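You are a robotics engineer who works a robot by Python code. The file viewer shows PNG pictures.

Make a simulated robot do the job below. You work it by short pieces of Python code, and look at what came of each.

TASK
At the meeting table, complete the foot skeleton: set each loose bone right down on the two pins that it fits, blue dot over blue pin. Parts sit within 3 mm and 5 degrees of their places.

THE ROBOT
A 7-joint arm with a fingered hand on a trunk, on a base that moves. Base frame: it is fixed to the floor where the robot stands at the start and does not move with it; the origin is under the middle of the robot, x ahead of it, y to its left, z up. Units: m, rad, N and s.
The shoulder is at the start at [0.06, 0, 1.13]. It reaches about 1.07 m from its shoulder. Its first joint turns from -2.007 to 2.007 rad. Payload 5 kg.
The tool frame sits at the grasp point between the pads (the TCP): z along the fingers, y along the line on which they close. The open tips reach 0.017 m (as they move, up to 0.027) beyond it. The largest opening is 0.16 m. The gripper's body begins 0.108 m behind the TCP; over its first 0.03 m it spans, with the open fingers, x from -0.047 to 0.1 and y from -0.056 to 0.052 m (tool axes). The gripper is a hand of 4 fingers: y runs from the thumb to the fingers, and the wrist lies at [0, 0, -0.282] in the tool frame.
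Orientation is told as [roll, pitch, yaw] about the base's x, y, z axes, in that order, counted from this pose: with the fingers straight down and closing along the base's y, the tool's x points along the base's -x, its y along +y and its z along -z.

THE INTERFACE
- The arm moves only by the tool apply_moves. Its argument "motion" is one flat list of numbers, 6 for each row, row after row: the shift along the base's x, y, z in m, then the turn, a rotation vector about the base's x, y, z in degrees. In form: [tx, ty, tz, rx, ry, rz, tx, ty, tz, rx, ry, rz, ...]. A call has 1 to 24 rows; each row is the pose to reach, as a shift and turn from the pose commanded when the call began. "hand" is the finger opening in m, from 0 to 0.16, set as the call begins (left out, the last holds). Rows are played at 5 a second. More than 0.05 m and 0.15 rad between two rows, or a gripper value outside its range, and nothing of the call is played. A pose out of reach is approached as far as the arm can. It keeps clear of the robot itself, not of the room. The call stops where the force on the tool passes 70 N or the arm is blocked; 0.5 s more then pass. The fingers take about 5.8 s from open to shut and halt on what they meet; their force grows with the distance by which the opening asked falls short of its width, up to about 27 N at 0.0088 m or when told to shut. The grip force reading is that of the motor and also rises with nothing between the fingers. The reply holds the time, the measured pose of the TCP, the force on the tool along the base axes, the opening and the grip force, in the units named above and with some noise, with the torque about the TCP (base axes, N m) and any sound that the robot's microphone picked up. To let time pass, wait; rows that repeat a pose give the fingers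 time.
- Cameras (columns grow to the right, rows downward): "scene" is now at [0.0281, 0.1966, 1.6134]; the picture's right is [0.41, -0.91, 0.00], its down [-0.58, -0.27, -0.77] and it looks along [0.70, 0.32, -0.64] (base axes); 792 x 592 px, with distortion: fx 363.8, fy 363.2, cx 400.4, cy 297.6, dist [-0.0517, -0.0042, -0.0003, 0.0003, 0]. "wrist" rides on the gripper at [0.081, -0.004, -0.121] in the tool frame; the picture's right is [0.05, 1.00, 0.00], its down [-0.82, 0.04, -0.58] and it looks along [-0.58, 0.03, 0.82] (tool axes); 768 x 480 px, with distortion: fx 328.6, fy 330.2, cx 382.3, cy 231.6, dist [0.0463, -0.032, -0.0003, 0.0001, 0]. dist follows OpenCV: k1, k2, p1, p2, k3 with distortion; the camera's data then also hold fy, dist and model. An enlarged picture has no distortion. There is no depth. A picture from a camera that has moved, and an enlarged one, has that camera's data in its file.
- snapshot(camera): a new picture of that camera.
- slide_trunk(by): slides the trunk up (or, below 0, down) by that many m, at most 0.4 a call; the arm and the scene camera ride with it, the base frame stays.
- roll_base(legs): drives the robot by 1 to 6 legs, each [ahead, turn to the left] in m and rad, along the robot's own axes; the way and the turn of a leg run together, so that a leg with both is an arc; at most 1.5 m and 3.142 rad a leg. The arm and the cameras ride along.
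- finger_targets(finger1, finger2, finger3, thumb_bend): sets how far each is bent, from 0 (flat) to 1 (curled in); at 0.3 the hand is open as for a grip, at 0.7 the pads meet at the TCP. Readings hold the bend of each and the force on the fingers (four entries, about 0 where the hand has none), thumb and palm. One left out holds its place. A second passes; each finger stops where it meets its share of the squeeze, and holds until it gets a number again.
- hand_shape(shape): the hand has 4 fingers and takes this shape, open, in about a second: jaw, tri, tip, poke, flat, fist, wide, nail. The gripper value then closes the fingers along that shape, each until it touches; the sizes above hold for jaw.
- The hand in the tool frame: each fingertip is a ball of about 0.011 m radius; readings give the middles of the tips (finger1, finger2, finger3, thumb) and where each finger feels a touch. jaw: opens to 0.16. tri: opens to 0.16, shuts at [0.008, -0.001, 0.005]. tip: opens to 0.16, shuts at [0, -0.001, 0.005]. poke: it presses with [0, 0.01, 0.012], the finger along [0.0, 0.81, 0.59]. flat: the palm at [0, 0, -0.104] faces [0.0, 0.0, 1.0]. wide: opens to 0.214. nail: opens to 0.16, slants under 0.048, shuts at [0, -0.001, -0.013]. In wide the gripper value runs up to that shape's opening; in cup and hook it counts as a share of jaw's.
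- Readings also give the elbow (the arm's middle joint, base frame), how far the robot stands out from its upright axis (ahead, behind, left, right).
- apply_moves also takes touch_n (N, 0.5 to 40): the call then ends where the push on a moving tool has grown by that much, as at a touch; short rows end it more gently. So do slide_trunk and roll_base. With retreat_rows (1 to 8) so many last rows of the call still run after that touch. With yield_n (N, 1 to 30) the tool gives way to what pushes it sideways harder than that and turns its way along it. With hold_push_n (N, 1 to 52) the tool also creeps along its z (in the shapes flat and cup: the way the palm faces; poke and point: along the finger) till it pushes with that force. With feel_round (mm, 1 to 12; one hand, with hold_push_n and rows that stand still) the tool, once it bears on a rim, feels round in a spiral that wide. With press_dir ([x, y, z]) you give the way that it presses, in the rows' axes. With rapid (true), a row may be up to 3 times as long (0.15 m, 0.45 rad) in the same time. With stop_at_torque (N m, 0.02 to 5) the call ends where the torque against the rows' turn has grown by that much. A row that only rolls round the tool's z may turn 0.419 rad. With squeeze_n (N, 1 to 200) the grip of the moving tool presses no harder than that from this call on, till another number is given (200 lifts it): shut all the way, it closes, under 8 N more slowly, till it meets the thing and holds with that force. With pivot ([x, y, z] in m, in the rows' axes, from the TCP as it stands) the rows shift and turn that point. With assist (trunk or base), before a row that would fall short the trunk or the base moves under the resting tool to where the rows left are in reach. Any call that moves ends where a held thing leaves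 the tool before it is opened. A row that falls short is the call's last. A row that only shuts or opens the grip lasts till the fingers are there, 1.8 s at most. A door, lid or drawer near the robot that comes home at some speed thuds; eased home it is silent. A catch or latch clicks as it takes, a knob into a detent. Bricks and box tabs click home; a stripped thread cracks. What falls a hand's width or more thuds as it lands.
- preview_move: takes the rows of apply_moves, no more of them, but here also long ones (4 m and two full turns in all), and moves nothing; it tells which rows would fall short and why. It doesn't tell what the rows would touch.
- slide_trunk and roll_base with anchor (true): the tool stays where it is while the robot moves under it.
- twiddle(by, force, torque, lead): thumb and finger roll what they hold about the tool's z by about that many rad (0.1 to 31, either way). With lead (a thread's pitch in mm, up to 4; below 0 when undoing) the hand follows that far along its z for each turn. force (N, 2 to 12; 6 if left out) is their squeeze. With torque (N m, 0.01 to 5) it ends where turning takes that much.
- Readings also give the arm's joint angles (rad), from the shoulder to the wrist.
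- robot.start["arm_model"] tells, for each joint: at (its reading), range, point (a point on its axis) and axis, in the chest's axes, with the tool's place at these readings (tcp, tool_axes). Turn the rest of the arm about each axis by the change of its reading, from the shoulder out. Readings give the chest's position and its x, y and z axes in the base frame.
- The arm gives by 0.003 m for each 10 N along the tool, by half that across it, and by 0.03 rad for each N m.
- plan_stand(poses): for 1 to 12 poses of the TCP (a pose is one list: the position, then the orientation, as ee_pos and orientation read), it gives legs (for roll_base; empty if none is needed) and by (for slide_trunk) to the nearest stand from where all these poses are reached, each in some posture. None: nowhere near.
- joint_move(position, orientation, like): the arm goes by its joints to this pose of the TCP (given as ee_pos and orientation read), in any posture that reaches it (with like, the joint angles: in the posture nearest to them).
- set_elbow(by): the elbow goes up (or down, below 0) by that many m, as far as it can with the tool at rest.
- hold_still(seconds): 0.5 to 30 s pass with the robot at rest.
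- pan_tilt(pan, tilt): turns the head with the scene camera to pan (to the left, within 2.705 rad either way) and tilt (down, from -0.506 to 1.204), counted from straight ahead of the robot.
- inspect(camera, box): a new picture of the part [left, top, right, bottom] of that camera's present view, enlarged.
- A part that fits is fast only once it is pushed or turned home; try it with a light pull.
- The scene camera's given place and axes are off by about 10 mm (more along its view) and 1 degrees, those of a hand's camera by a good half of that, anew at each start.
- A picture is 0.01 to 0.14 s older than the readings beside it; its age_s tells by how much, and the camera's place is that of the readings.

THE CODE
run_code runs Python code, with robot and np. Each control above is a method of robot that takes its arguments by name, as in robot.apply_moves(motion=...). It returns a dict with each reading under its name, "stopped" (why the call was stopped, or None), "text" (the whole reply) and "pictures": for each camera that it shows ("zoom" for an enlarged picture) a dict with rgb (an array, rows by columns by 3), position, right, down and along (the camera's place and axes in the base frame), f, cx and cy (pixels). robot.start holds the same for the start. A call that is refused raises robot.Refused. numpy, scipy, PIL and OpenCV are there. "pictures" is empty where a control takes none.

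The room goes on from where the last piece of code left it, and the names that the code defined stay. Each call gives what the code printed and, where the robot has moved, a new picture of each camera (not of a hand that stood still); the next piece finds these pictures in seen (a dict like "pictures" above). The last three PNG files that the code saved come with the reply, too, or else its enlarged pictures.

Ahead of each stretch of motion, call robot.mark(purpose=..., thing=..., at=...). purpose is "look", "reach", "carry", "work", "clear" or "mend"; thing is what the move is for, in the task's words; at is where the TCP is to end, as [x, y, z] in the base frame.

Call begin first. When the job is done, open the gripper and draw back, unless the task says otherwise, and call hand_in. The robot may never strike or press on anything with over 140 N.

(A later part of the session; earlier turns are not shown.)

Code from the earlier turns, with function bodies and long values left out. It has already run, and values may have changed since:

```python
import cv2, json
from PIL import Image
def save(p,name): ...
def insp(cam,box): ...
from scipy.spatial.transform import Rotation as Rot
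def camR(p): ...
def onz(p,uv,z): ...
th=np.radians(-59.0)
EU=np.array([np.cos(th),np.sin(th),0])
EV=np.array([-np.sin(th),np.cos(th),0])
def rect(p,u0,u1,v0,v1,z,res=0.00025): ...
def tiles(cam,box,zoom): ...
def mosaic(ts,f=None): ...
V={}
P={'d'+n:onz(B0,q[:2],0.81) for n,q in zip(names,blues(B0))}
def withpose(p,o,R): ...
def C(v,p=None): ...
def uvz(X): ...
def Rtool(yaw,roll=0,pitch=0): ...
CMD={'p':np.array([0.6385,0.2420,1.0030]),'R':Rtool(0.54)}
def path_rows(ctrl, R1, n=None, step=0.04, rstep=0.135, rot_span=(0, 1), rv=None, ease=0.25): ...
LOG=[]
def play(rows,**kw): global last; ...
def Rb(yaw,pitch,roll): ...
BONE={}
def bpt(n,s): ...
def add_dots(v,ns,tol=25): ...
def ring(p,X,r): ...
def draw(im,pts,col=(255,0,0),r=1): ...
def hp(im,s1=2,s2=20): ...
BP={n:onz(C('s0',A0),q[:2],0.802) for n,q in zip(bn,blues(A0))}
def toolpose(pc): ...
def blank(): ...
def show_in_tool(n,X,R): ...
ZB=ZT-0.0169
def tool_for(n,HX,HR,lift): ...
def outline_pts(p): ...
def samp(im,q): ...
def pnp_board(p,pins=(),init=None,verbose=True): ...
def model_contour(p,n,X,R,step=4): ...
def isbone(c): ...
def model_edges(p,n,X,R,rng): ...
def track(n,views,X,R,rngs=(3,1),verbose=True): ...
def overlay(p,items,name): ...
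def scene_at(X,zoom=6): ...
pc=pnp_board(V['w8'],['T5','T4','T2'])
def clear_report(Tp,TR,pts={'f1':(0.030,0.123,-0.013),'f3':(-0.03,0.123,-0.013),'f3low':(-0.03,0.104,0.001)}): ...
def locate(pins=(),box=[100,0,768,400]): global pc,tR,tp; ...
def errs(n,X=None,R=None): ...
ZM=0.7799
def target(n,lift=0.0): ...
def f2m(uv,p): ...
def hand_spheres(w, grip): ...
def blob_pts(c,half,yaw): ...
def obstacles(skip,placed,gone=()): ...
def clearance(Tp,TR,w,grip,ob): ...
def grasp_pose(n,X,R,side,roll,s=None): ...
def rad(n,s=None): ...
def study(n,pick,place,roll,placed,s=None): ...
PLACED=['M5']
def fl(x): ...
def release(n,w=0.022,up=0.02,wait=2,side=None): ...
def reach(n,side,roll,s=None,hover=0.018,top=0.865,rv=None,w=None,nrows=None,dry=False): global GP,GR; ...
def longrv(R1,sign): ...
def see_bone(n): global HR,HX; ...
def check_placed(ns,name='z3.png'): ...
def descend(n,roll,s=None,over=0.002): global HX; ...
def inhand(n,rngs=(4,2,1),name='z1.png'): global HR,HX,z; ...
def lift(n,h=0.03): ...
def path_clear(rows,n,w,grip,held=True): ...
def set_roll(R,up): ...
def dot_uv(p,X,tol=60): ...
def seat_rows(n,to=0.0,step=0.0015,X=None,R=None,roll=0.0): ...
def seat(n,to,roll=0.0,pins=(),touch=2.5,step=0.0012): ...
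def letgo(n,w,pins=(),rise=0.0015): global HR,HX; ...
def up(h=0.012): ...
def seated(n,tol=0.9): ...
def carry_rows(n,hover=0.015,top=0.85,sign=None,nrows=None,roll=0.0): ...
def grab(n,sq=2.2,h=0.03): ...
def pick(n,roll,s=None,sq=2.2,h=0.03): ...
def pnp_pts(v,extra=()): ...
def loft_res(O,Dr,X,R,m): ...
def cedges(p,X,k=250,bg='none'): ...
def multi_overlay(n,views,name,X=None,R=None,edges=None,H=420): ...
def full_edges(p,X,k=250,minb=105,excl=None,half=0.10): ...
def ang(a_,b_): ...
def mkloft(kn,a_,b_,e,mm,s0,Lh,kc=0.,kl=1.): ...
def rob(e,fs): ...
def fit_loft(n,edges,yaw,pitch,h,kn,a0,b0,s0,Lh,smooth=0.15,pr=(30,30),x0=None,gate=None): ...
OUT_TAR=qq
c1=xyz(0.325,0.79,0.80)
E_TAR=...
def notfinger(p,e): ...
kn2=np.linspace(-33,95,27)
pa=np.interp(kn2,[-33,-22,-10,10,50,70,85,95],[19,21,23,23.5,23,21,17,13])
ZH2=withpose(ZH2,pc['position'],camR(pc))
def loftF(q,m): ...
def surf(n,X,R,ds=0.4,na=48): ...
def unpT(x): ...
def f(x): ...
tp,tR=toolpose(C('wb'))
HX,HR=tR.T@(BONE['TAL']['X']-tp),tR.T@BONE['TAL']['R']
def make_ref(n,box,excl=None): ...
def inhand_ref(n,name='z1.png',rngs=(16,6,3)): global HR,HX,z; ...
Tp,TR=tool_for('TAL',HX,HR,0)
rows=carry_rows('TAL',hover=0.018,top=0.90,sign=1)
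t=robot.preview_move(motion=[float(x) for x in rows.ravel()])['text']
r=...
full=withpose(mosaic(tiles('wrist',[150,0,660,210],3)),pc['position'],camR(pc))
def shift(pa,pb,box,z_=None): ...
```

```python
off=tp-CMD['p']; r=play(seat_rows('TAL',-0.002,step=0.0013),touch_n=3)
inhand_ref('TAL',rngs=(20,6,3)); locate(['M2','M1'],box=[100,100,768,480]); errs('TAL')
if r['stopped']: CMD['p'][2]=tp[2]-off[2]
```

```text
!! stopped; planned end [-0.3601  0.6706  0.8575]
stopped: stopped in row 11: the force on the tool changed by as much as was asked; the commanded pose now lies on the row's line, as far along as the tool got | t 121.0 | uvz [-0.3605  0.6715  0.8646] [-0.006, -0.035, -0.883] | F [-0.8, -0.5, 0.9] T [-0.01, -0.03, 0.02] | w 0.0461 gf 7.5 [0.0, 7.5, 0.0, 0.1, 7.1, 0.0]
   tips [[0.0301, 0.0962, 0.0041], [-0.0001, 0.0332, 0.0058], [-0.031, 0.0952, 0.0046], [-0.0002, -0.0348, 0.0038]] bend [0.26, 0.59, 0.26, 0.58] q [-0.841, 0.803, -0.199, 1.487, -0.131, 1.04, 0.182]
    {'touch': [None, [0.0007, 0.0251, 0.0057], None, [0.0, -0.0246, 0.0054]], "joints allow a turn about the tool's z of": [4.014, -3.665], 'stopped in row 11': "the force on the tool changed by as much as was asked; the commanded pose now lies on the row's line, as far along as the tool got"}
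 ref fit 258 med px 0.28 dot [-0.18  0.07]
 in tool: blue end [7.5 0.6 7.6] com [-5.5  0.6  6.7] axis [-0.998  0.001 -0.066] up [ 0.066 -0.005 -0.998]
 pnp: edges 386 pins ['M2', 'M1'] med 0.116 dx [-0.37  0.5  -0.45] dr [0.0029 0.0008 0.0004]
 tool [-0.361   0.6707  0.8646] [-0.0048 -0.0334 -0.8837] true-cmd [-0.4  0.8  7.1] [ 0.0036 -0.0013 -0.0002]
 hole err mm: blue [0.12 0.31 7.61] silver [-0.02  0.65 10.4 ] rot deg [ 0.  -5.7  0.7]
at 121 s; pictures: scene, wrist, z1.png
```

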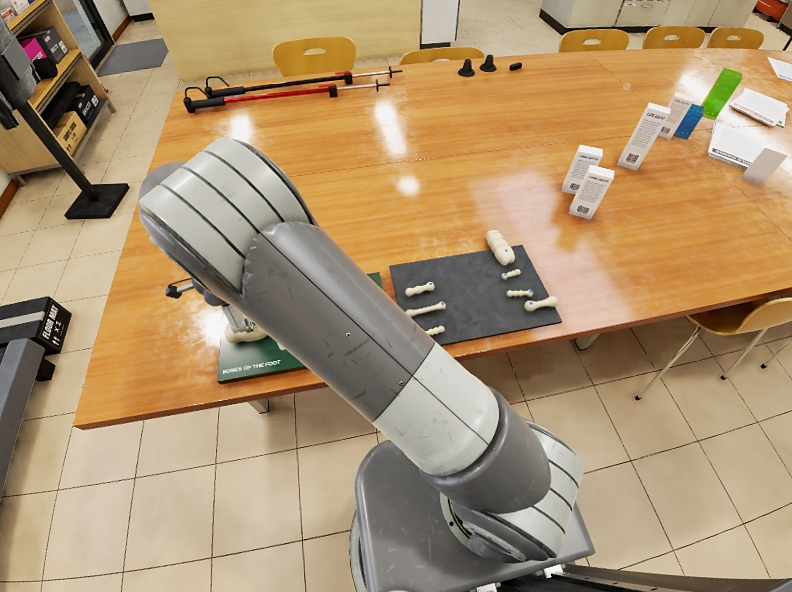

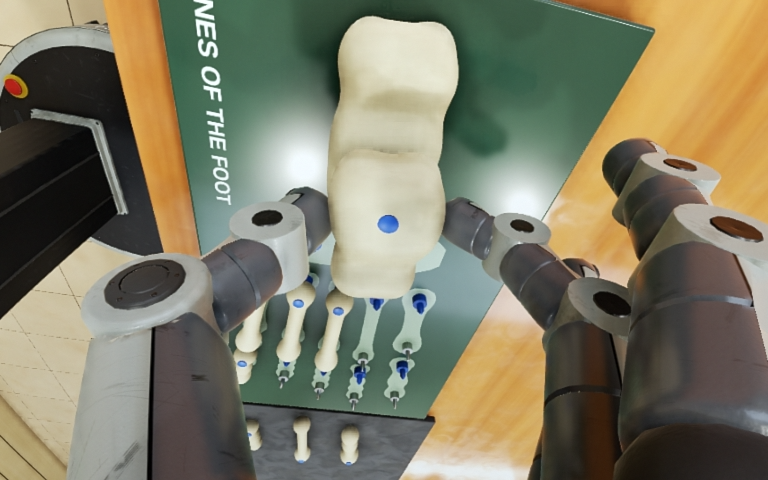

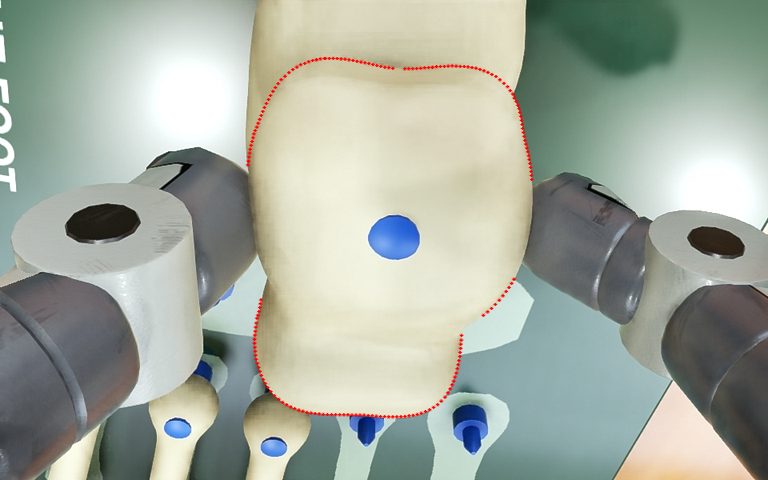

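```python
ims=[]
for p_,zz in((full,ZB+0.018),(ZH2,ZB+0.025),(C('s1'),ZB+0.018)):
    im=rect(p_,-0.45,-0.29,0.62,0.72,zz,res=0.00025); 
    for X in(BP['TAL'],P['sTAL']): du=uvz(X); draw(im,[np.array([(du[0]+0.45)/0.00025,(0.72-du[1])/0.00025])],r=3)
    draw(im,np.c_[np.arange(0,640,5),np.full(128,(0.72-0.670)/0.00025)],(0,0,255)); ims.append(im)
Image.fromarray(np.vstack(ims)).save('a.png')
print([ (l[2]['ft_force'],l[2]['ft_torque']) for l in LOG[-2:]])
```

```text
[([-0.4, 0.5, -1.6], [0.0, -0.04, 0.01]), ([-0.8, -0.5, 0.9], [-0.01, -0.03, 0.02])]
at 121 s; pictures: a.png
```

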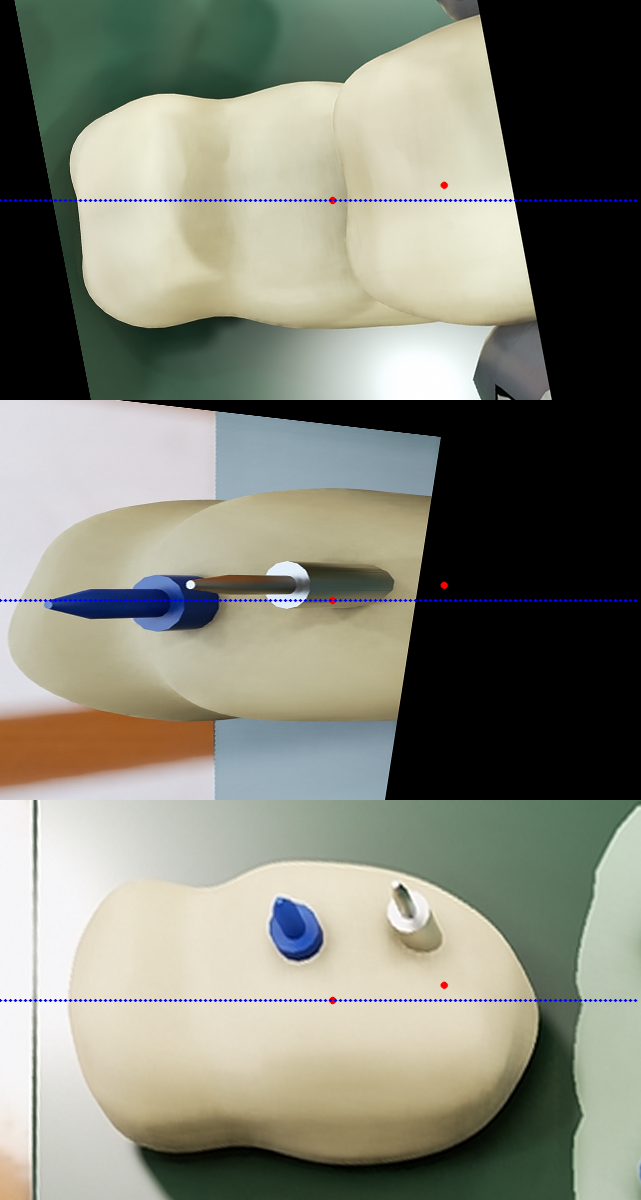

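```python
robot.mark(purpose='work',thing='talus onto its pins',at=fl(tp-[0,0,0.008]))
def pivot_rows(piv,deg,k,dz=0.0,shift_=(0,0,0)):
    out=[]
    for t in np.arange(1,k+1)/k:
        Q=Rot.from_rotvec([0,0,np.radians(deg*t)]).as_matrix(); out.append(np.r_[piv+Q@(tp-piv)-tp+[0,0,dz*t]+np.array(shift_)*t,0,0,deg*t])
    return np.array(out)
r=play(pivot_rows(BP['TAL'],-5,6,dz=-0.0008,shift_=-0.0004*EV))
inhand_ref('TAL',rngs=(20,6,3)); locate(['M2','M1'],box=[100,100,768,480]); errs('TAL')
```

```text
stopped: None | t 122.4 | uvz [-0.36    0.6713  0.8647] [-0.005, -0.04, -0.966] | F [1.0, 1.1, 0.3] T [-0.01, -0.02, 0.03] | w 0.0461 gf 7.1 [0.0, 7.5, 0.1, 0.0, 7.0, 0.1]
   tips [[0.0301, 0.0962, 0.0041], [-0.0001, 0.0332, 0.0058], [-0.031, 0.0952, 0.0046], [-0.0002, -0.0348, 0.0038]] bend [0.26, 0.59, 0.26, 0.58] q [-0.855, 0.806, -0.218, 1.484, -0.117, 1.049, 0.25]
    {'touch': [None, [0.0001, 0.0249, 0.0062], None, [0.0, -0.0251, 0.0065]], "joints allow a turn about the tool's z of": [3.84, -3.665]}
 ref fit 260 med px 0.17 dot [-0.09 -0.02]
 in tool: blue end [7.3 0.7 7.8] com [-5.7  0.7  7. ] axis [-0.998 -0.002 -0.06 ] up [ 0.06  -0.01  -0.998]
 pnp: edges 399 pins ['M2', 'M1'] med 0.117 dx [0.51 0.22 1.08] dr [ 0.0024 -0.0004 -0.0003]
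 tool [-0.3606  0.6705  0.8649] [-0.0049 -0.0373 -0.9643] true-cmd [ 0.4  0.9 -1.2] [ 0.0002 -0.0037  0.0065]
 hole err mm: blue [0.78 0.76 7.61] silver [ 0.57 -1.24 10.34] rot deg [ 0.1 -5.6 -4.1]
at 122 s; pictures: scene, wrist, z1.png
```

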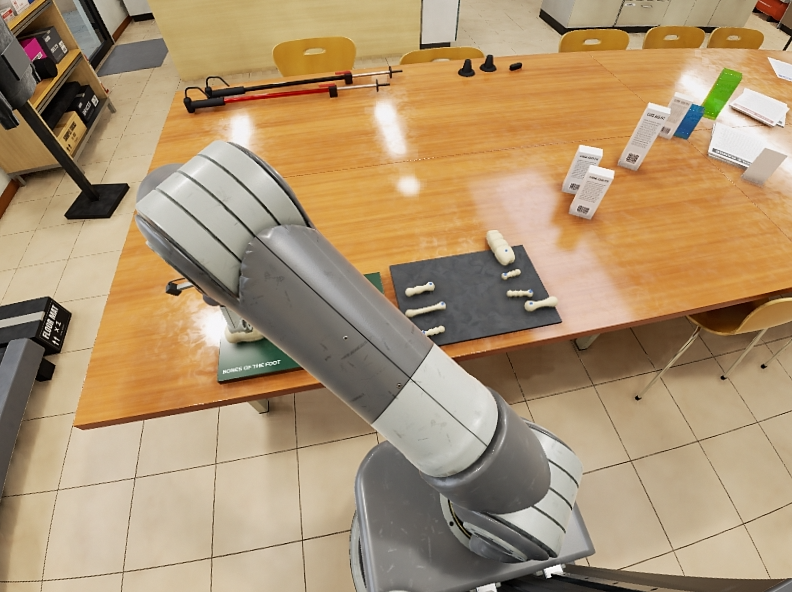

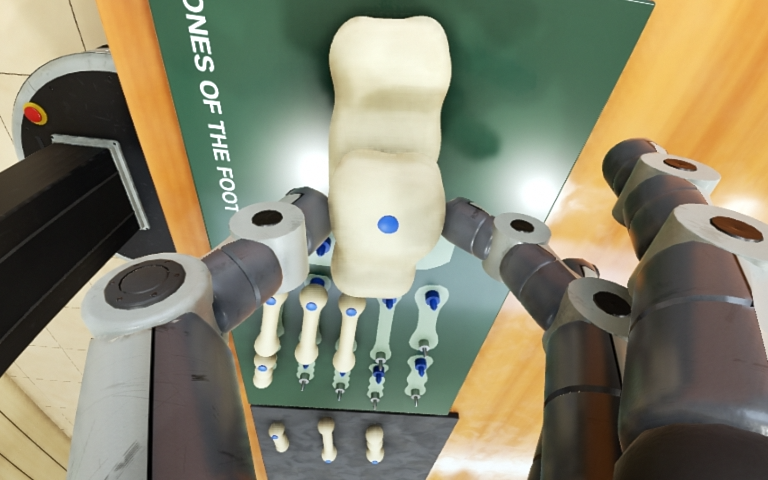

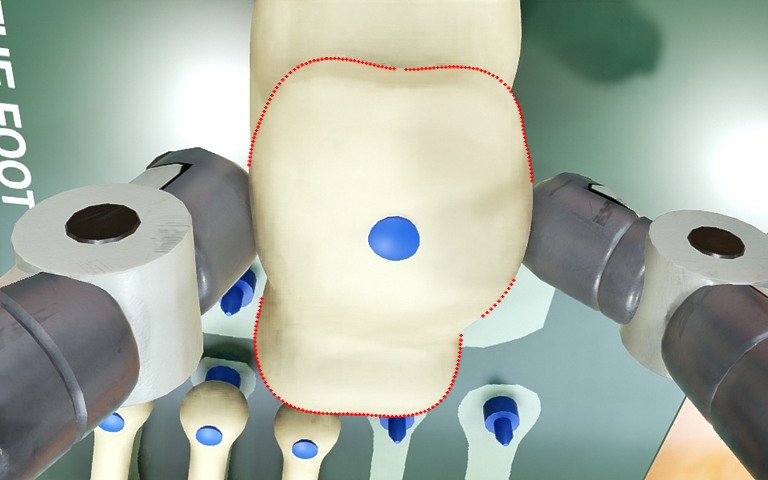

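```python
r=play(pivot_rows(BP['TAL'],-4.8,6,dz=-0.0008,shift_=-0.0004*EV-0.0004*EU))
inhand_ref('TAL',rngs=(20,6,3)); locate(['M2','M1'],box=[100,100,768,480]); errs('TAL')
```

```text
stopped: None | t 124.0 | uvz [-0.3586  0.6676  0.864 ] [-0.004, -0.037, -1.055] | F [-0.2, 2.0, 3.7] T [-0.01, -0.01, 0.01] | w 0.0464 gf 7.6 [0.0, 7.6, 0.0, 0.0, 7.0, 0.0]
   tips [[0.0301, 0.0962, 0.0041], [-0.0001, 0.0332, 0.0058], [-0.031, 0.0952, 0.0046], [-0.0002, -0.0348, 0.0038]] bend [0.26, 0.59, 0.26, 0.58] q [-0.866, 0.81, -0.236, 1.485, -0.094, 1.051, 0.323]
    {'touch': [None, [0.0002, 0.0252, 0.0059], None, [0.0001, -0.0251, 0.0059]], "joints allow a turn about the tool's z of": [3.84, -3.84]}
 ref fit 259 med px 0.22 dot [-0.04 -0.01]
 in tool: blue end [7.2 0.8 7.9] com [-5.8  0.8  6.7] axis [-0.996 -0.002 -0.089] up [ 0.089 -0.012 -0.996]
 pnp: edges 418 pins ['M2', 'M1'] med 0.110 dx [-0.6  -0.64  1.08] dr [0.0021 0.0003 0.0001]
 tool [-0.3613  0.6692  0.8641] [-0.0053 -0.0338 -1.0539] true-cmd [-0.1  1.  -1.2] [ 0.0027 -0.0016  0.0006]
 hole err mm: blue [0.49 0.11 6.83] silver [-0.08 -4.36 10.27] rot deg [-0.2 -7.1 -9.2]
at 124 s; pictures: scene, wrist, z1.png
```

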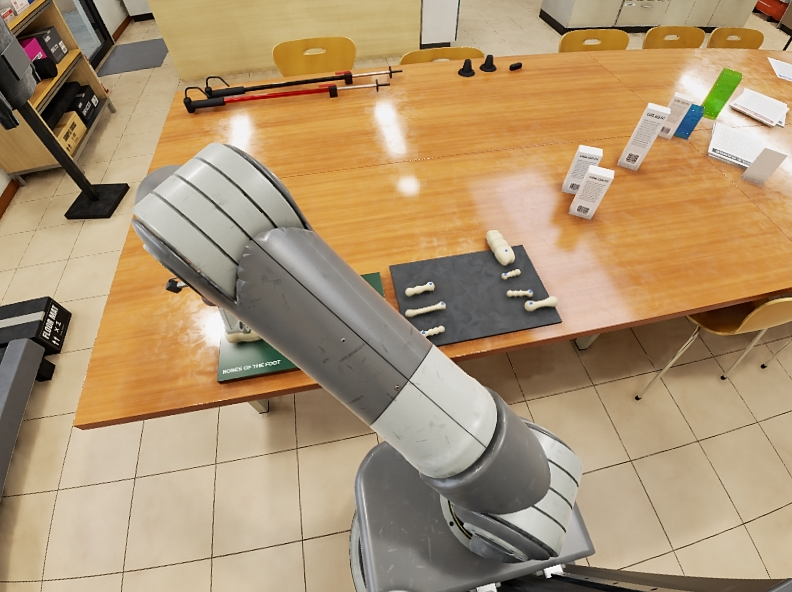

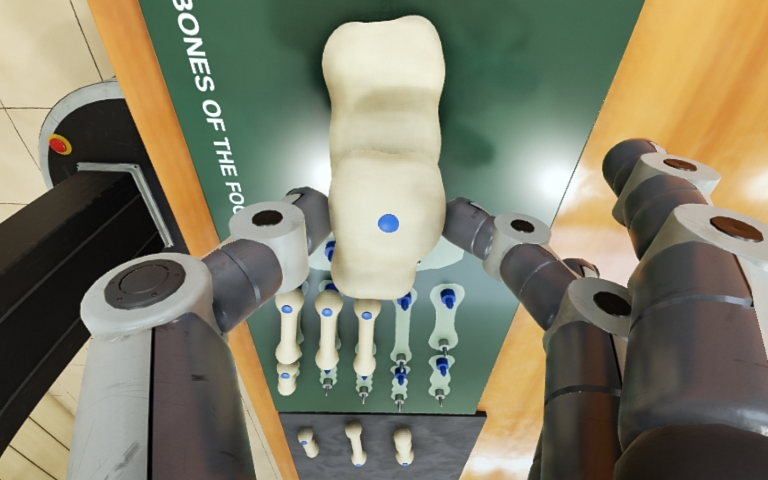

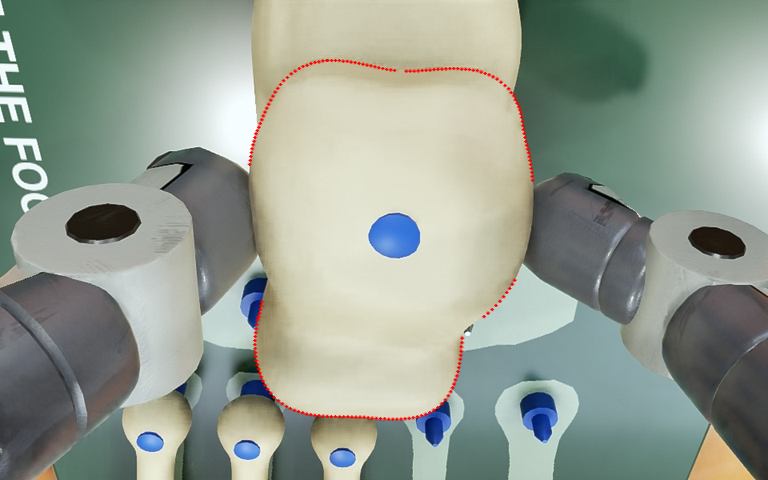

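```python
rows=pivot_rows(BP['TAL'],16.5,8,shift_=-0.0004*EU); rows[:,2]=np.array([.6,.8,.8,.8,.6,.3,0,-.3])/1000
r=play(rows)
inhand_ref('TAL',rngs=(20,6,3)); locate(['M2','M1'],box=[100,100,768,480]); errs('TAL')
```

```text
stopped: None | t 126.0 | uvz [-0.3603  0.6714  0.8622] [-0.008, -0.032, -0.767] | F [0.3, -0.2, -0.4] T [0.01, -0.02, -0.01] | w 0.0464 gf 7.3 [0.1, 7.2, 0.1, 0.0, 7.0, 0.0]
   tips [[0.0301, 0.0962, 0.0041], [-0.0001, 0.0332, 0.0058], [-0.031, 0.0952, 0.0046], [-0.0002, -0.0348, 0.0038]] bend [0.26, 0.59, 0.26, 0.58] q [-0.819, 0.803, -0.166, 1.489, -0.157, 1.03, 0.086]
    {'touch': [None, [0.0002, 0.0255, 0.0068], None, [-0.0003, -0.0255, 0.0057]], "joints allow a turn about the tool's z of": [4.014, -3.491]}
 ref fit 273 med px 0.09 dot [ 0.   -0.03]
 in tool: blue end [7.4 0.8 7.6] com [-5.6  0.7  7.5] axis [-1.    -0.005 -0.008] up [ 0.008 -0.008 -1.   ]
 pnp: edges 379 pins ['M2', 'M1'] med 0.110 dx [1.73 0.25 1.14] dr [ 0.0012 -0.0001  0.0008]
 tool [-0.361   0.6712  0.8622] [-0.0071 -0.0315 -0.7652] true-cmd [ 0.6  0.6 -2.8] [0.0033 0.002  0.0012]
 hole err mm: blue [-0.56  0.24  5.12] silver [-0.8   3.74  6.24] rot deg [ 0.2 -2.3  7.2]
at 126 s; pictures: scene, wrist, z1.png
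```

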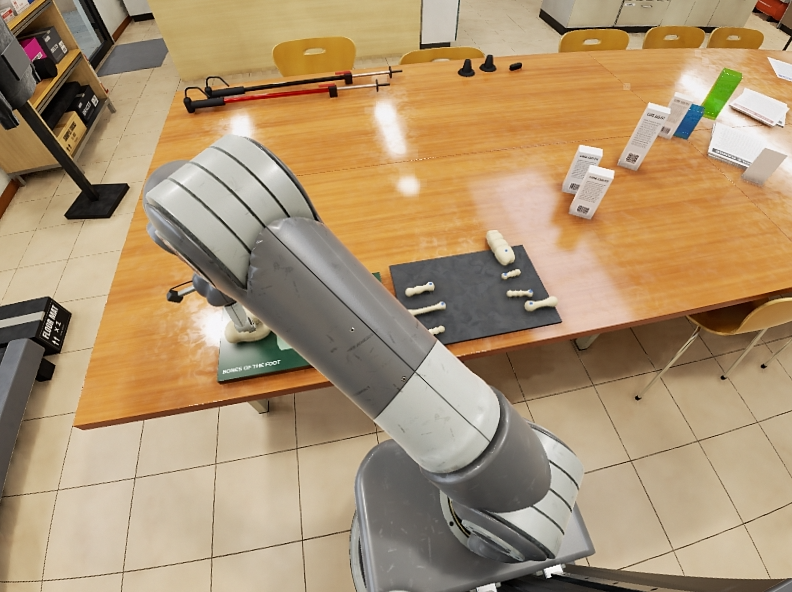

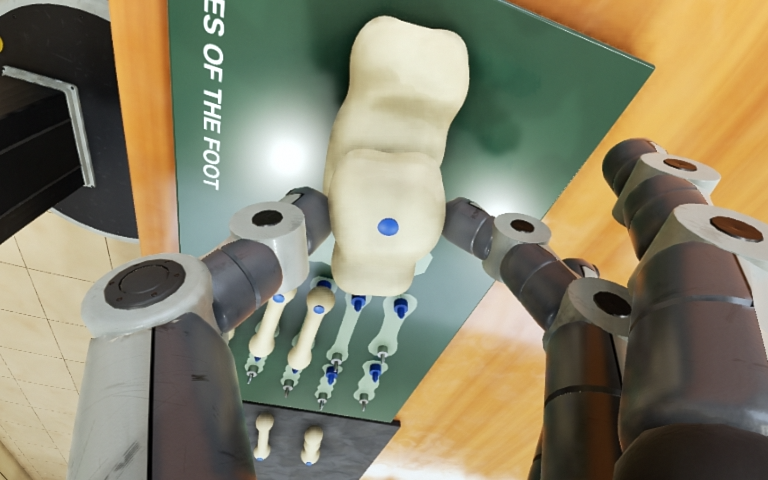

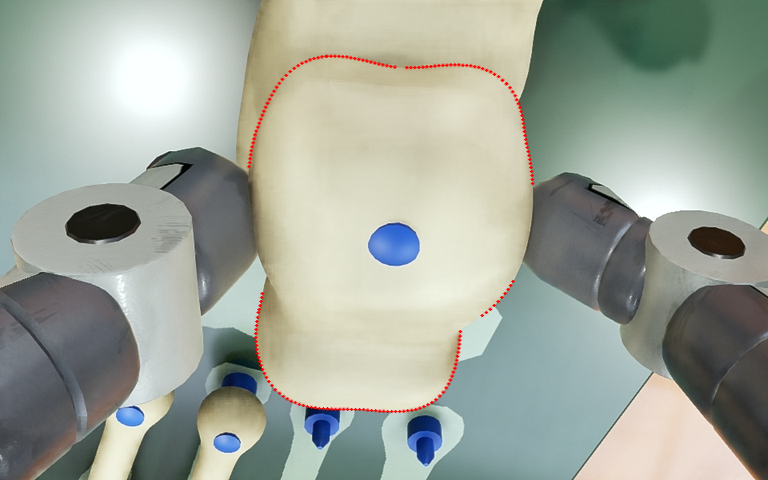

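```python
off=tp-CMD['p']; t=np.arange(1,9); a_=np.minimum(1,t/2); ax=(tR@HR)[:,0]; lat=(tR@HR)[:,1]
rows=np.c_[a_*0.0009*ax[0],a_*0.0009*ax[1],-0.001*t,a_[:,None]*lat*1.5]
r=play(rows,touch_n=4)
inhand_ref('TAL',rngs=(20,6,3)); locate(['M2','M1'],box=[100,100,768,480]); errs('TAL')
if r['stopped']: CMD['p'][2]=tp[2]-off[2]
```

```text
!! stopped; planned end [-0.3599  0.6706  0.857 ]
stopped: stopped in row 8: the force on the tool changed by as much as was asked; the commanded pose now lies on the row's line, as far along as the tool got | t 128.2 | uvz [-0.3598  0.6704  0.8566] [-0.008, -0.014, -0.768] | F [-0.2, -1.5, 0.7] T [-0.01, 0.02, 0.0] | w 0.0466 gf 6.4 [0.1, 7.2, 0.0, 0.0, 7.9, 0.0]
   tips [[0.0301, 0.0962, 0.0041], [-0.0001, 0.0332, 0.0058], [-0.031, 0.0952, 0.0046], [-0.0002, -0.0348, 0.0038]] bend [0.26, 0.59, 0.26, 0.58] q [-0.801, 0.805, -0.152, 1.497, -0.136, 1.005, 0.077]
    {'touch': [None, [0.0, 0.025, 0.0057], None, [0.0001, -0.0252, 0.0061]], "joints allow a turn about the tool's z of": [4.014, -3.491], 'stopped in row 8': "the force on the tool changed by as much as was asked; the commanded pose now lies on the row's line, as far along as the tool got"}
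 ref fit 260 med px 0.11 dot [0.01 0.02]
 in tool: blue end [7.3 0.7 7.3] com [-5.7  0.7  7.5] axis [-1.    -0.007  0.012] up [-0.012 -0.009 -1.   ]
 pnp: edges 387 pins ['M2', 'M1'] med 0.105 dx [ 0.42 -0.37 -0.16] dr [ 0.0015 -0.0002  0.0008]
 tool [-0.3604  0.6715  0.8571] [-0.0072 -0.0114 -0.7671] true-cmd [0.5 0.8 0.1] [-0.001  -0.0022 -0.0007]
 hole err mm: blue [-0.64  0.36  0.47] silver [-0.84  3.75  0.45] rot deg [0.1 0.1 6.9]
at 128 s; pictures: scene, wrist, z1.png
```

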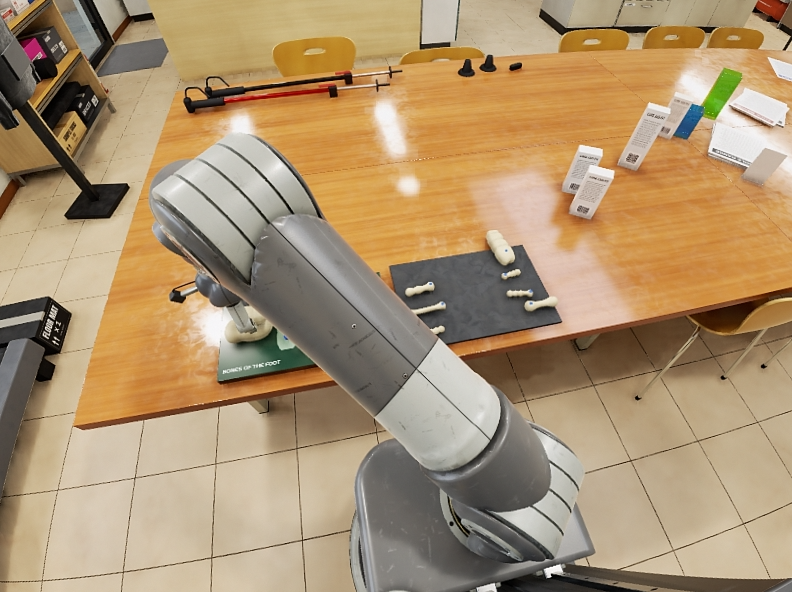

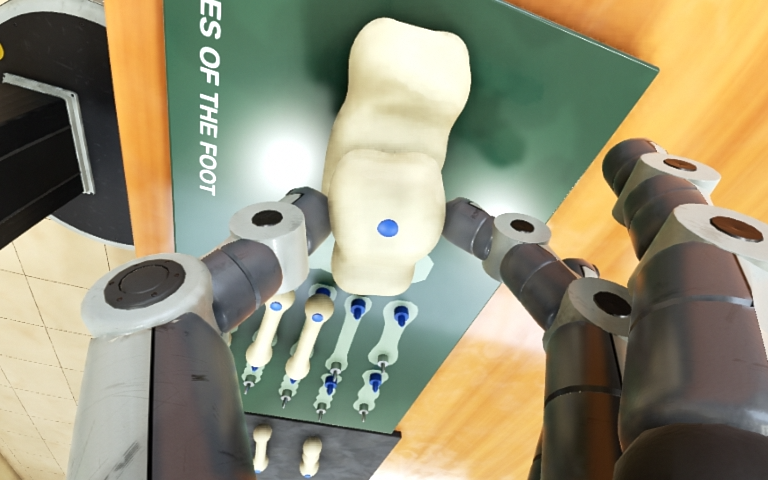

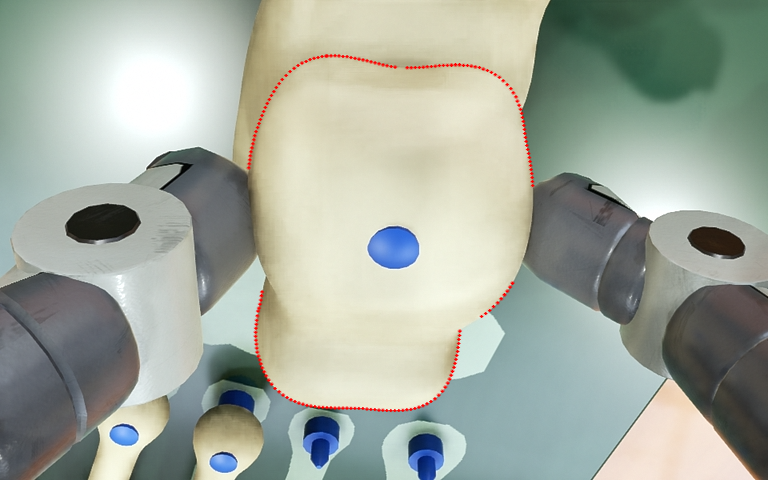

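```python
TALPOSE=(tp+tR@HX,tR@HR); PLACED.append('TAL')
release('TAL',w=0.075,up=0.035,wait=2)
bt=BONE['TAR']; G=bpt('TAR',35); yawT=np.arctan2(bt['R'][1,0],bt['R'][0,0])-np.pi/2; GR=Rtool(yawT,-np.radians(2))
robot.mark(purpose='reach',thing='loose bone (midfoot bones)',at=fl([G[0],G[1],ZM+0.02]))
p0=CMD['p']; rows=path_rows([p0+[0,0,0.03],[G[0],G[1],0.91],[G[0],G[1],0.853]],GR,ease=0.25,step=0.043); t=robot.preview_move(motion=[float(x) for x in rows.ravel()])['text']; print(t,len(rows),np.linalg.norm(np.diff(rows[:,:3],axis=0),axis=1).max())
if t.startswith('every'):
    r=play(rows,hand=0.138,squeeze_n=200)
    V['wc']=mosaic(tiles('wrist',[0,0,700,330],3.5)); add_dots('wc',['TAR','T4','T2'],tol=40)
    z=insp('wrist',[140,30,600,317]); save(z,'z1.png')
    save(scene_at(BP['TAL']+0.04*EU),'z3.png')
```

```text
stopped: None | t 130.7 | uvz [-0.3591  0.6722  0.893 ] [-0.007, -0.012, -0.766] | F [-0.1, 0.9, 0.2] T [-0.01, 0.05, 0.0] | w 0.0742 gf 0.0 [0.1, 0.0, 0.0, 0.1, 0.0, 0.1]
   tips [[0.0298, 0.1253, -0.0152], [0.0, 0.0488, 0.0061], [-0.0295, 0.1205, -0.0097], [0.0, -0.0502, 0.0043]] bend [0.01, 0.51, 0.05, 0.51] q [-0.805, 0.75, -0.159, 1.496, -0.164, 1.073, 0.059]
    {"joints allow a turn about the tool's z of": [4.189, -3.491]}
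every row is in reach
fingertips at the last pose, as now bent (base frame): [[0.946, 0.237, 0.861], [0.901, 0.167, 0.843], [0.977, 0.186, 0.856], [0.821, 0.11, 0.848]] 23 0.0417986849668809
stopped: None | t 135.8 | uvz [0.3226 0.8106 0.8506] [-0.034, 0.003, -0.939] | F [0.4, 0.0, -0.4] T [-0.02, 0.03, 0.01] | w 0.139 gf 0.1 [0.0, 0.0, 0.1, 0.0, 0.0, 0.1]
   tips [[0.0298, 0.1253, -0.0152], [0.0005, 0.0799, 0.0069], [-0.03, 0.1219, -0.013], [0.0002, -0.082, 0.004]] bend [0.01, 0.35, 0.02, 0.35] q [0.297, 0.977, -0.234, 1.194, -0.12, 1.201, -0.967]
    {"joints allow a turn about the tool's z of": [5.061, -2.443]}
TAR [ 5. -4.]; T4 [ 5.5 -4.1]; T2 [ 4.7 -4.4];
at 136 s; pictures: scene, wrist, z1.png, z3.png
```

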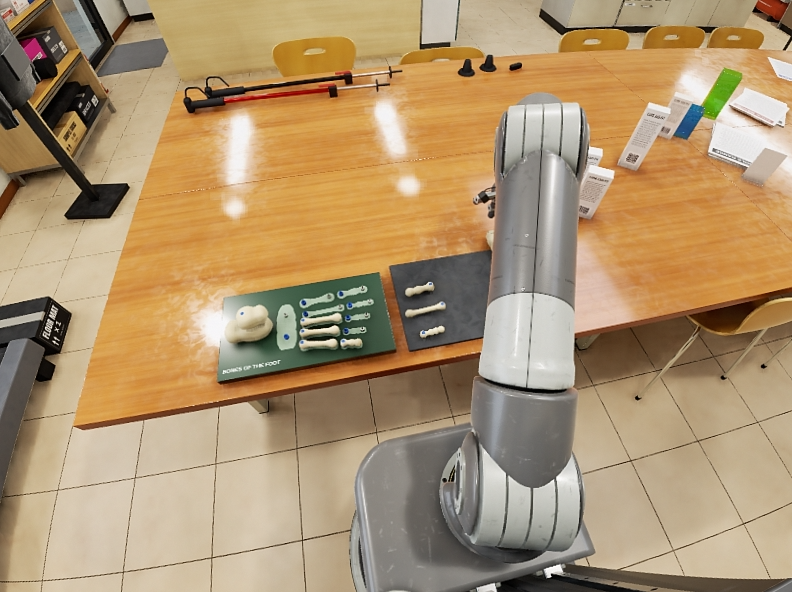

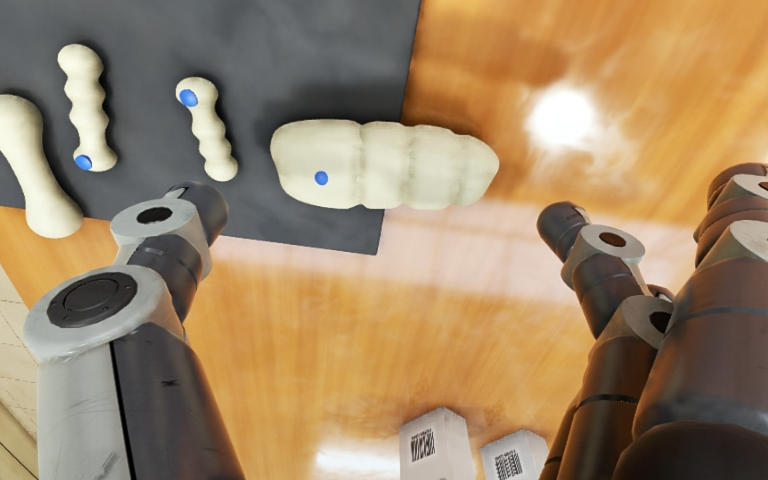

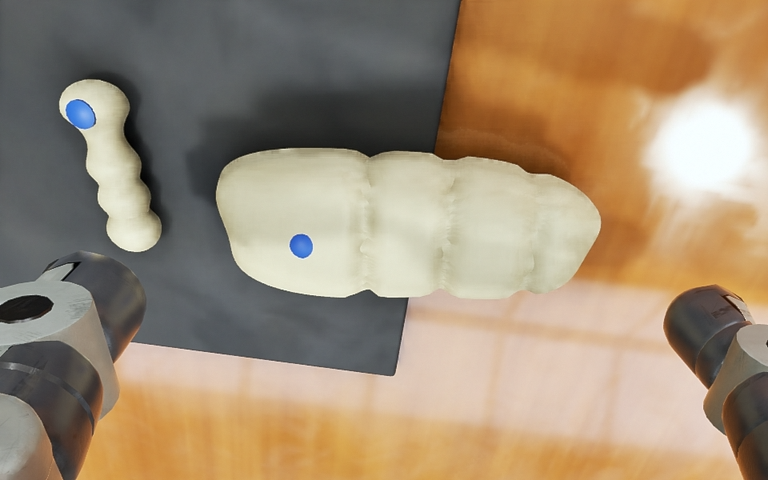

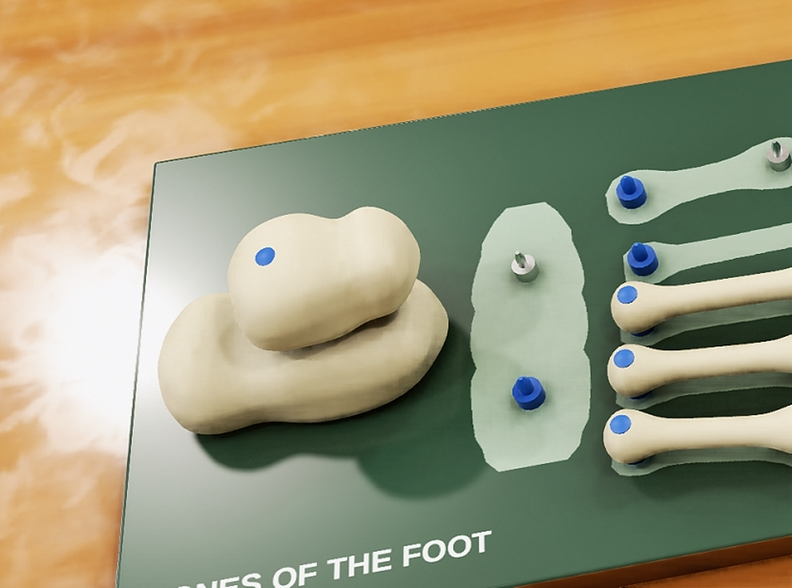

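```python
pnp_pts('wc',[(n,BONE[n]['X'],BONE[n]['R']) for n in('T4','T2')])
Ec=full_edges(C('wc'),c1,k=600,half=0.14)
E2=E_TAR[:3]+[E_TAR[5],Ec]
for prp in(2,1000):
    x_=BONE['TAR']['x'].copy(); x_[1]=0.0001; x_[6]=33.5; x_[7]=65.5
    fit_loft('TAR',E2,0,0.0001,16,kn2,pa,pa,31,64,pr=(prp,1000),smooth=0.08,x0=x_,gate=4)
multi_overlay('TAR',[p for p,e in E2],'a.png')
bt=BONE['TAR']; Xs=np.array([onz(Ec[0],e,ZM+0.006) for e in Ec[1]]); q=(Xs-P['dTAR'])@bt['R']*1000; print('ends at 6 mm',q[:,0].min(),q[:,0].max())
tp,tR=toolpose(C('wc')); print('true-cmd',(tp-CMD['p'])*1000,Rot.from_matrix(tR@CMD['R'].T).as_rotvec())
Q4=(surf('T4',BONE['T4']['X'],BONE['T4']['R']).reshape(-1,3)-np.r_[bt['X'][:2],ZM])@bt['R']*1000
for hgt in(15,17,19,21): print(hgt,[(s_,round(float(np.linalg.norm(Q4-[s_,0,hgt],axis=1).min()-13),1)) for s_ in(-45,-47,-49)])
im=rect(C('wc'),0.27,0.39,0.70,0.89,ZM+0.006,res=0.0002); Ob=np.c_[OUT_TAR[:,:2]/1000,np.zeros(len(OUT_TAR))]@bt['R'].T+bt['X']; draw(im,np.c_[(Ob@EU-0.27)/0.0002,(0.89-Ob@EV)/0.0002]); Image.fromarray(np.rot90(im,-1).copy()).save('b.png')
```

```text
wc [-0.0003 -0.0008  0.0005 -0.0001  0.0005  0.0002] [0.3 0.1 0.7 0.1 1.3 0.8]
TAR [480, 500, 385, 149, 593] 1793 X [0.3272 0.7754 0.7916] ypr [95.05  1.49 -0.01] h,e,m,s0,Lh,kc,kl [18.72  2.98 17.28 34.96 64.17  0.7   0.85] med 0.15
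 a [18.1 18.  20.4 21.4 22.6 23.2 23.7 24.1 24.2 24.3 23.3 21.9 24.  24.3 24.3 23.8 21.7 23.1 23.6 23.2 22.6 21.  18.8 19.  17.6 15.5 13.5]
 b [13.3 13.1 14.5 16.2 16.9 17.8 18.3 18.7 18.8 18.9 18.3 16.8 17.4 17.7 17.1 17.3 14.8 15.7 16.9 17.6 17.9 18.1 16.8 18.1 17.2 15.3 13. ]
TAR [480, 500, 385, 149, 593] 2051 X [0.3272 0.7759 0.794 ] ypr [96.97  0.01  0.  ] h,e,m,s0,Lh,kc,kl [16.34 23.34  0.   31.68 32.36  0.5   1.  ] med 0.0
 a [37.2 37.4 37.7 38.  38.2 38.5 38.8 39.  39.3 39.6 39.9 40.1 40.4 40.7 40.9 41.2 41.5 41.8 42.  42.3 42.6 42.8 43.1 43.4 43.6 43.9 44.2]
 b [24.2 24.4 24.6 24.7 24.9 25.1 25.3 25.4 25.6 25.8 26.  26.2 26.3 26.5 26.7 26.9 27.  27.2 27.4 27.6 27.7 27.9 28.1 28.3 28.4 28.6 28.8]
ends at 6 mm -33.69099367682052 100.09156638412071
true-cmd [ 0.6616 -0.3447 -3.181 ] [0.0023 0.0025 0.0031]
15 [(-45, 0.2), (-47, -1.5), (-49, -3.2)]
17 [(-45, 1.0), (-47, -0.7), (-49, -2.3)]
19 [(-45, 1.9), (-47, 0.3), (-49, -1.2)]
21 [(-45, 3.0), (-47, 1.4), (-49, 0.0)]
at 136 s; pictures: a.png, b.png
```

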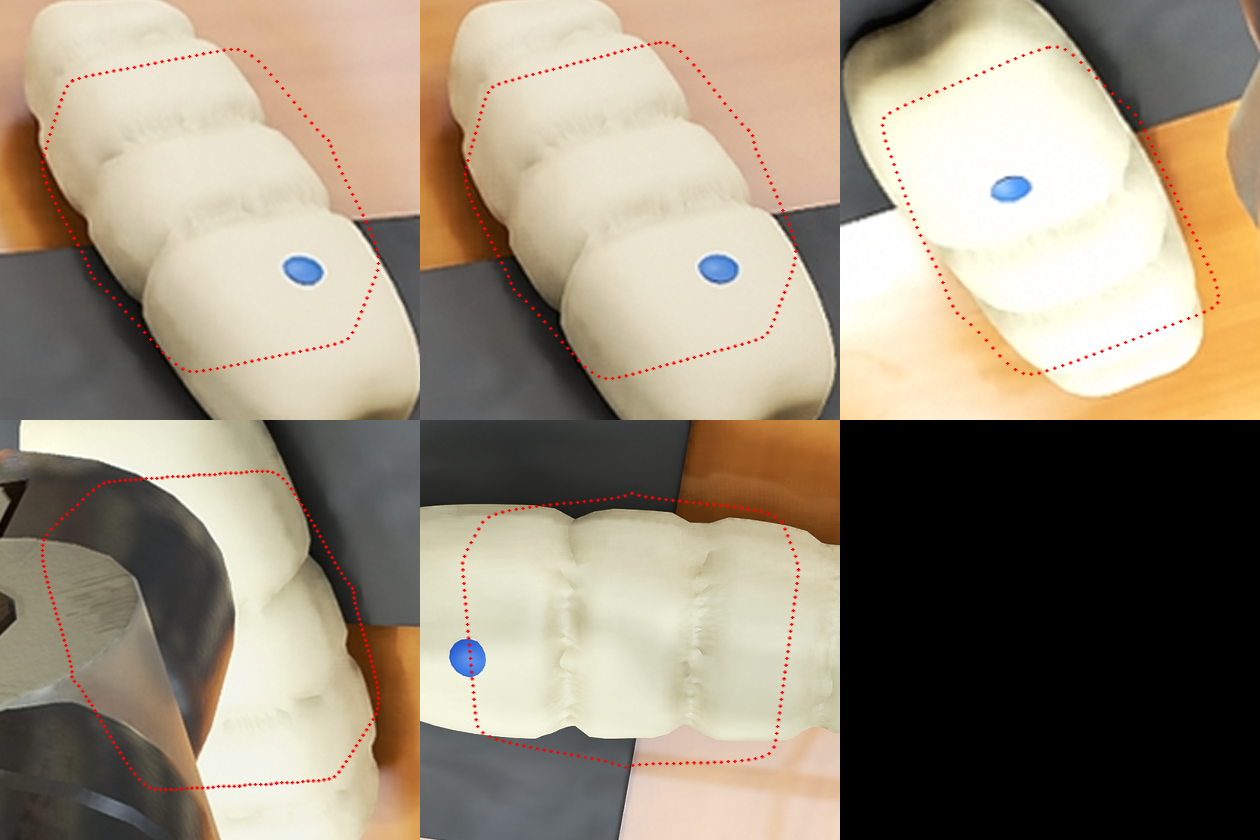

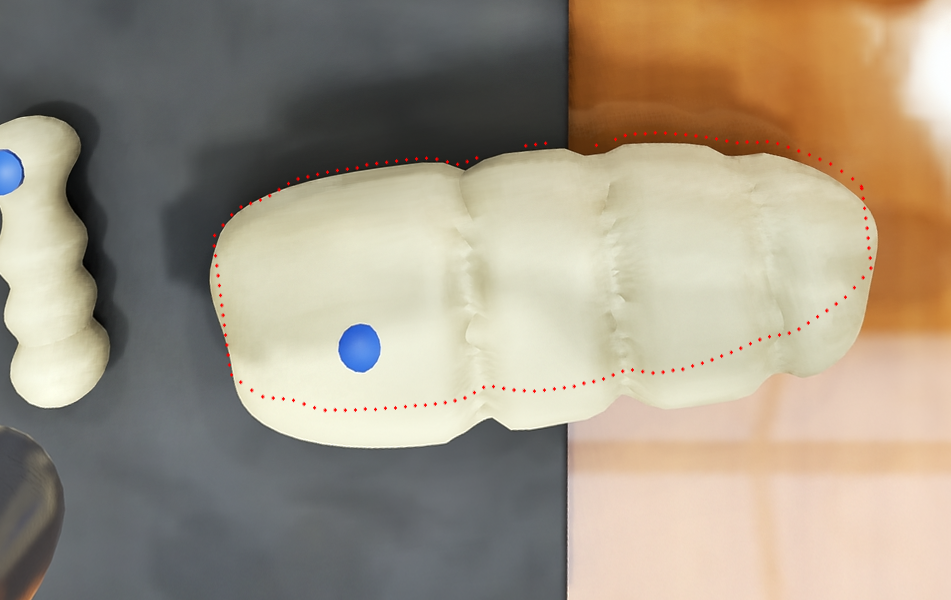

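```python
fit_loft('TAR',E2,th+np.radians(95),0.02,18,kn2,pa,pa*0.72,33.5,65,pr=(20,1000),smooth=0.08,gate=5)
bt=BONE['TAR']; yawB=bt['x'][0]
assert abs(np.degrees(yawB-th)-95)<0.7 and bt['x'][7]>60
Xb=np.r_[P['dTAR'][:2],ZM+0.012]; RbT=Rb(yawB,0,0)
Q4=(surf('T4',BONE['T4']['X'],BONE['T4']['R']).reshape(-1,3)-np.r_[Xb[:2],ZM])@RbT*1000; print(np.linalg.norm(Q4-[-45.5,0,18],axis=1).min()-13)
GR=Rtool(yawB-np.pi/2,0); GP=Xb+RbT[:,0]*0.0349; GP[2]=ZM+0.021
d=GP-tp; rv=np.degrees(Rot.from_matrix(GR@tR.T).as_rotvec()); t=np.array([.08,.17,.26,.35,.44,.53,.62,.7,.78,.85,.91,.96,1]); a_=np.minimum(1,np.arange(1,14)/3)
r=play(np.c_[a_*d[0],a_*d[1],t*d[2],a_[:,None]*rv],touch_n=3,hand=0.1345)
V['wd']=mosaic(tiles('wrist',[0,0,700,330],3.5)); add_dots('wd',['TAR','T4'],tol=40); pnp_pts('wd',[(n,BONE[n]['X'],BONE[n]['R']) for n in('T4','T2')])
tp,tR=toolpose(C('wd')); HX,HR=tR.T@(bt['X']-tp),tR.T@bt['R']; show_in_tool('TAR',HX,HR)
make_ref('TAR',[184,90,600,350],excl=lambda q:(q[:,0]<-25)|(q[:,0]>93)); inhand_ref('TAR')
```

```text
TAR [480, 500, 385, 149, 593] 1771 X [0.3272 0.7754 0.7905] ypr [95.11  1.39 -0.  ] h,e,m,s0,Lh,kc,kl [19.79  3.22  7.63 35.12 65.09  0.51  0.69] med 0.145
 a [18.4 20.4 22.8 23.  23.3 23.3 23.6 23.8 24.  24.  23.  21.7 23.8 24.  24.1 23.5 21.6 23.  23.4 22.9 22.4 20.8 18.8 19.2 18.2 16.6 14.8]
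 b [12.6 13.9 15.7 17.1 18.  19.  19.5 19.9 20.  20.1 19.3 17.8 18.5 18.7 18.1 18.2 15.4 16.4 18.  18.7 19.  19.  17.8 19.3 18.5 16.7 13.9]
1.5358912690084772
stopped: None | t 138.8 | uvz [0.3246 0.8112 0.8024] [-0.004, -0.007, -0.945] | F [0.1, 0.0, -0.8] T [0.0, 0.01, 0.0] | w 0.134 gf 0.0 [0.0, 0.0, 0.1, 0.0, 0.0, 0.1]
   tips [[0.0305, 0.1194, -0.0098], [0.0001, 0.0771, 0.0066], [-0.0307, 0.1256, -0.0155], [-0.0002, -0.0801, 0.0046]] bend [0.05, 0.37, 0.01, 0.37] q [0.309, 1.028, -0.213, 1.234, -0.061, 1.054, -0.925]
    {"joints allow a turn about the tool's z of": [4.712, -2.443]}
TAR [ 6.1 -5.2]; T4 [ 9.8 -3.7]; 
wd [-0.0003 -0.0004  0.0009 -0.0001  0.0002 -0.0006] [0.  0.1 0.5 0.4]
 in tool: blue end [  0.3 -34.8  11.1] com [ 0.6  0.3 11.9] axis [0.008 1.    0.021] up [-0.005  0.021 -1.   ]
ref dot off [ 0.02 -0.06 -0.  ] pts 316
 ref fit 298 med px 0.02 dot [-0. -0.]
 in tool: blue end [  0.3 -34.8  11.1] com [ 0.6  0.3 11.9] axis [0.008 1.    0.021] up [-0.005  0.021 -1.   ]
at 139 s; pictures: scene, wrist, z1.png
```

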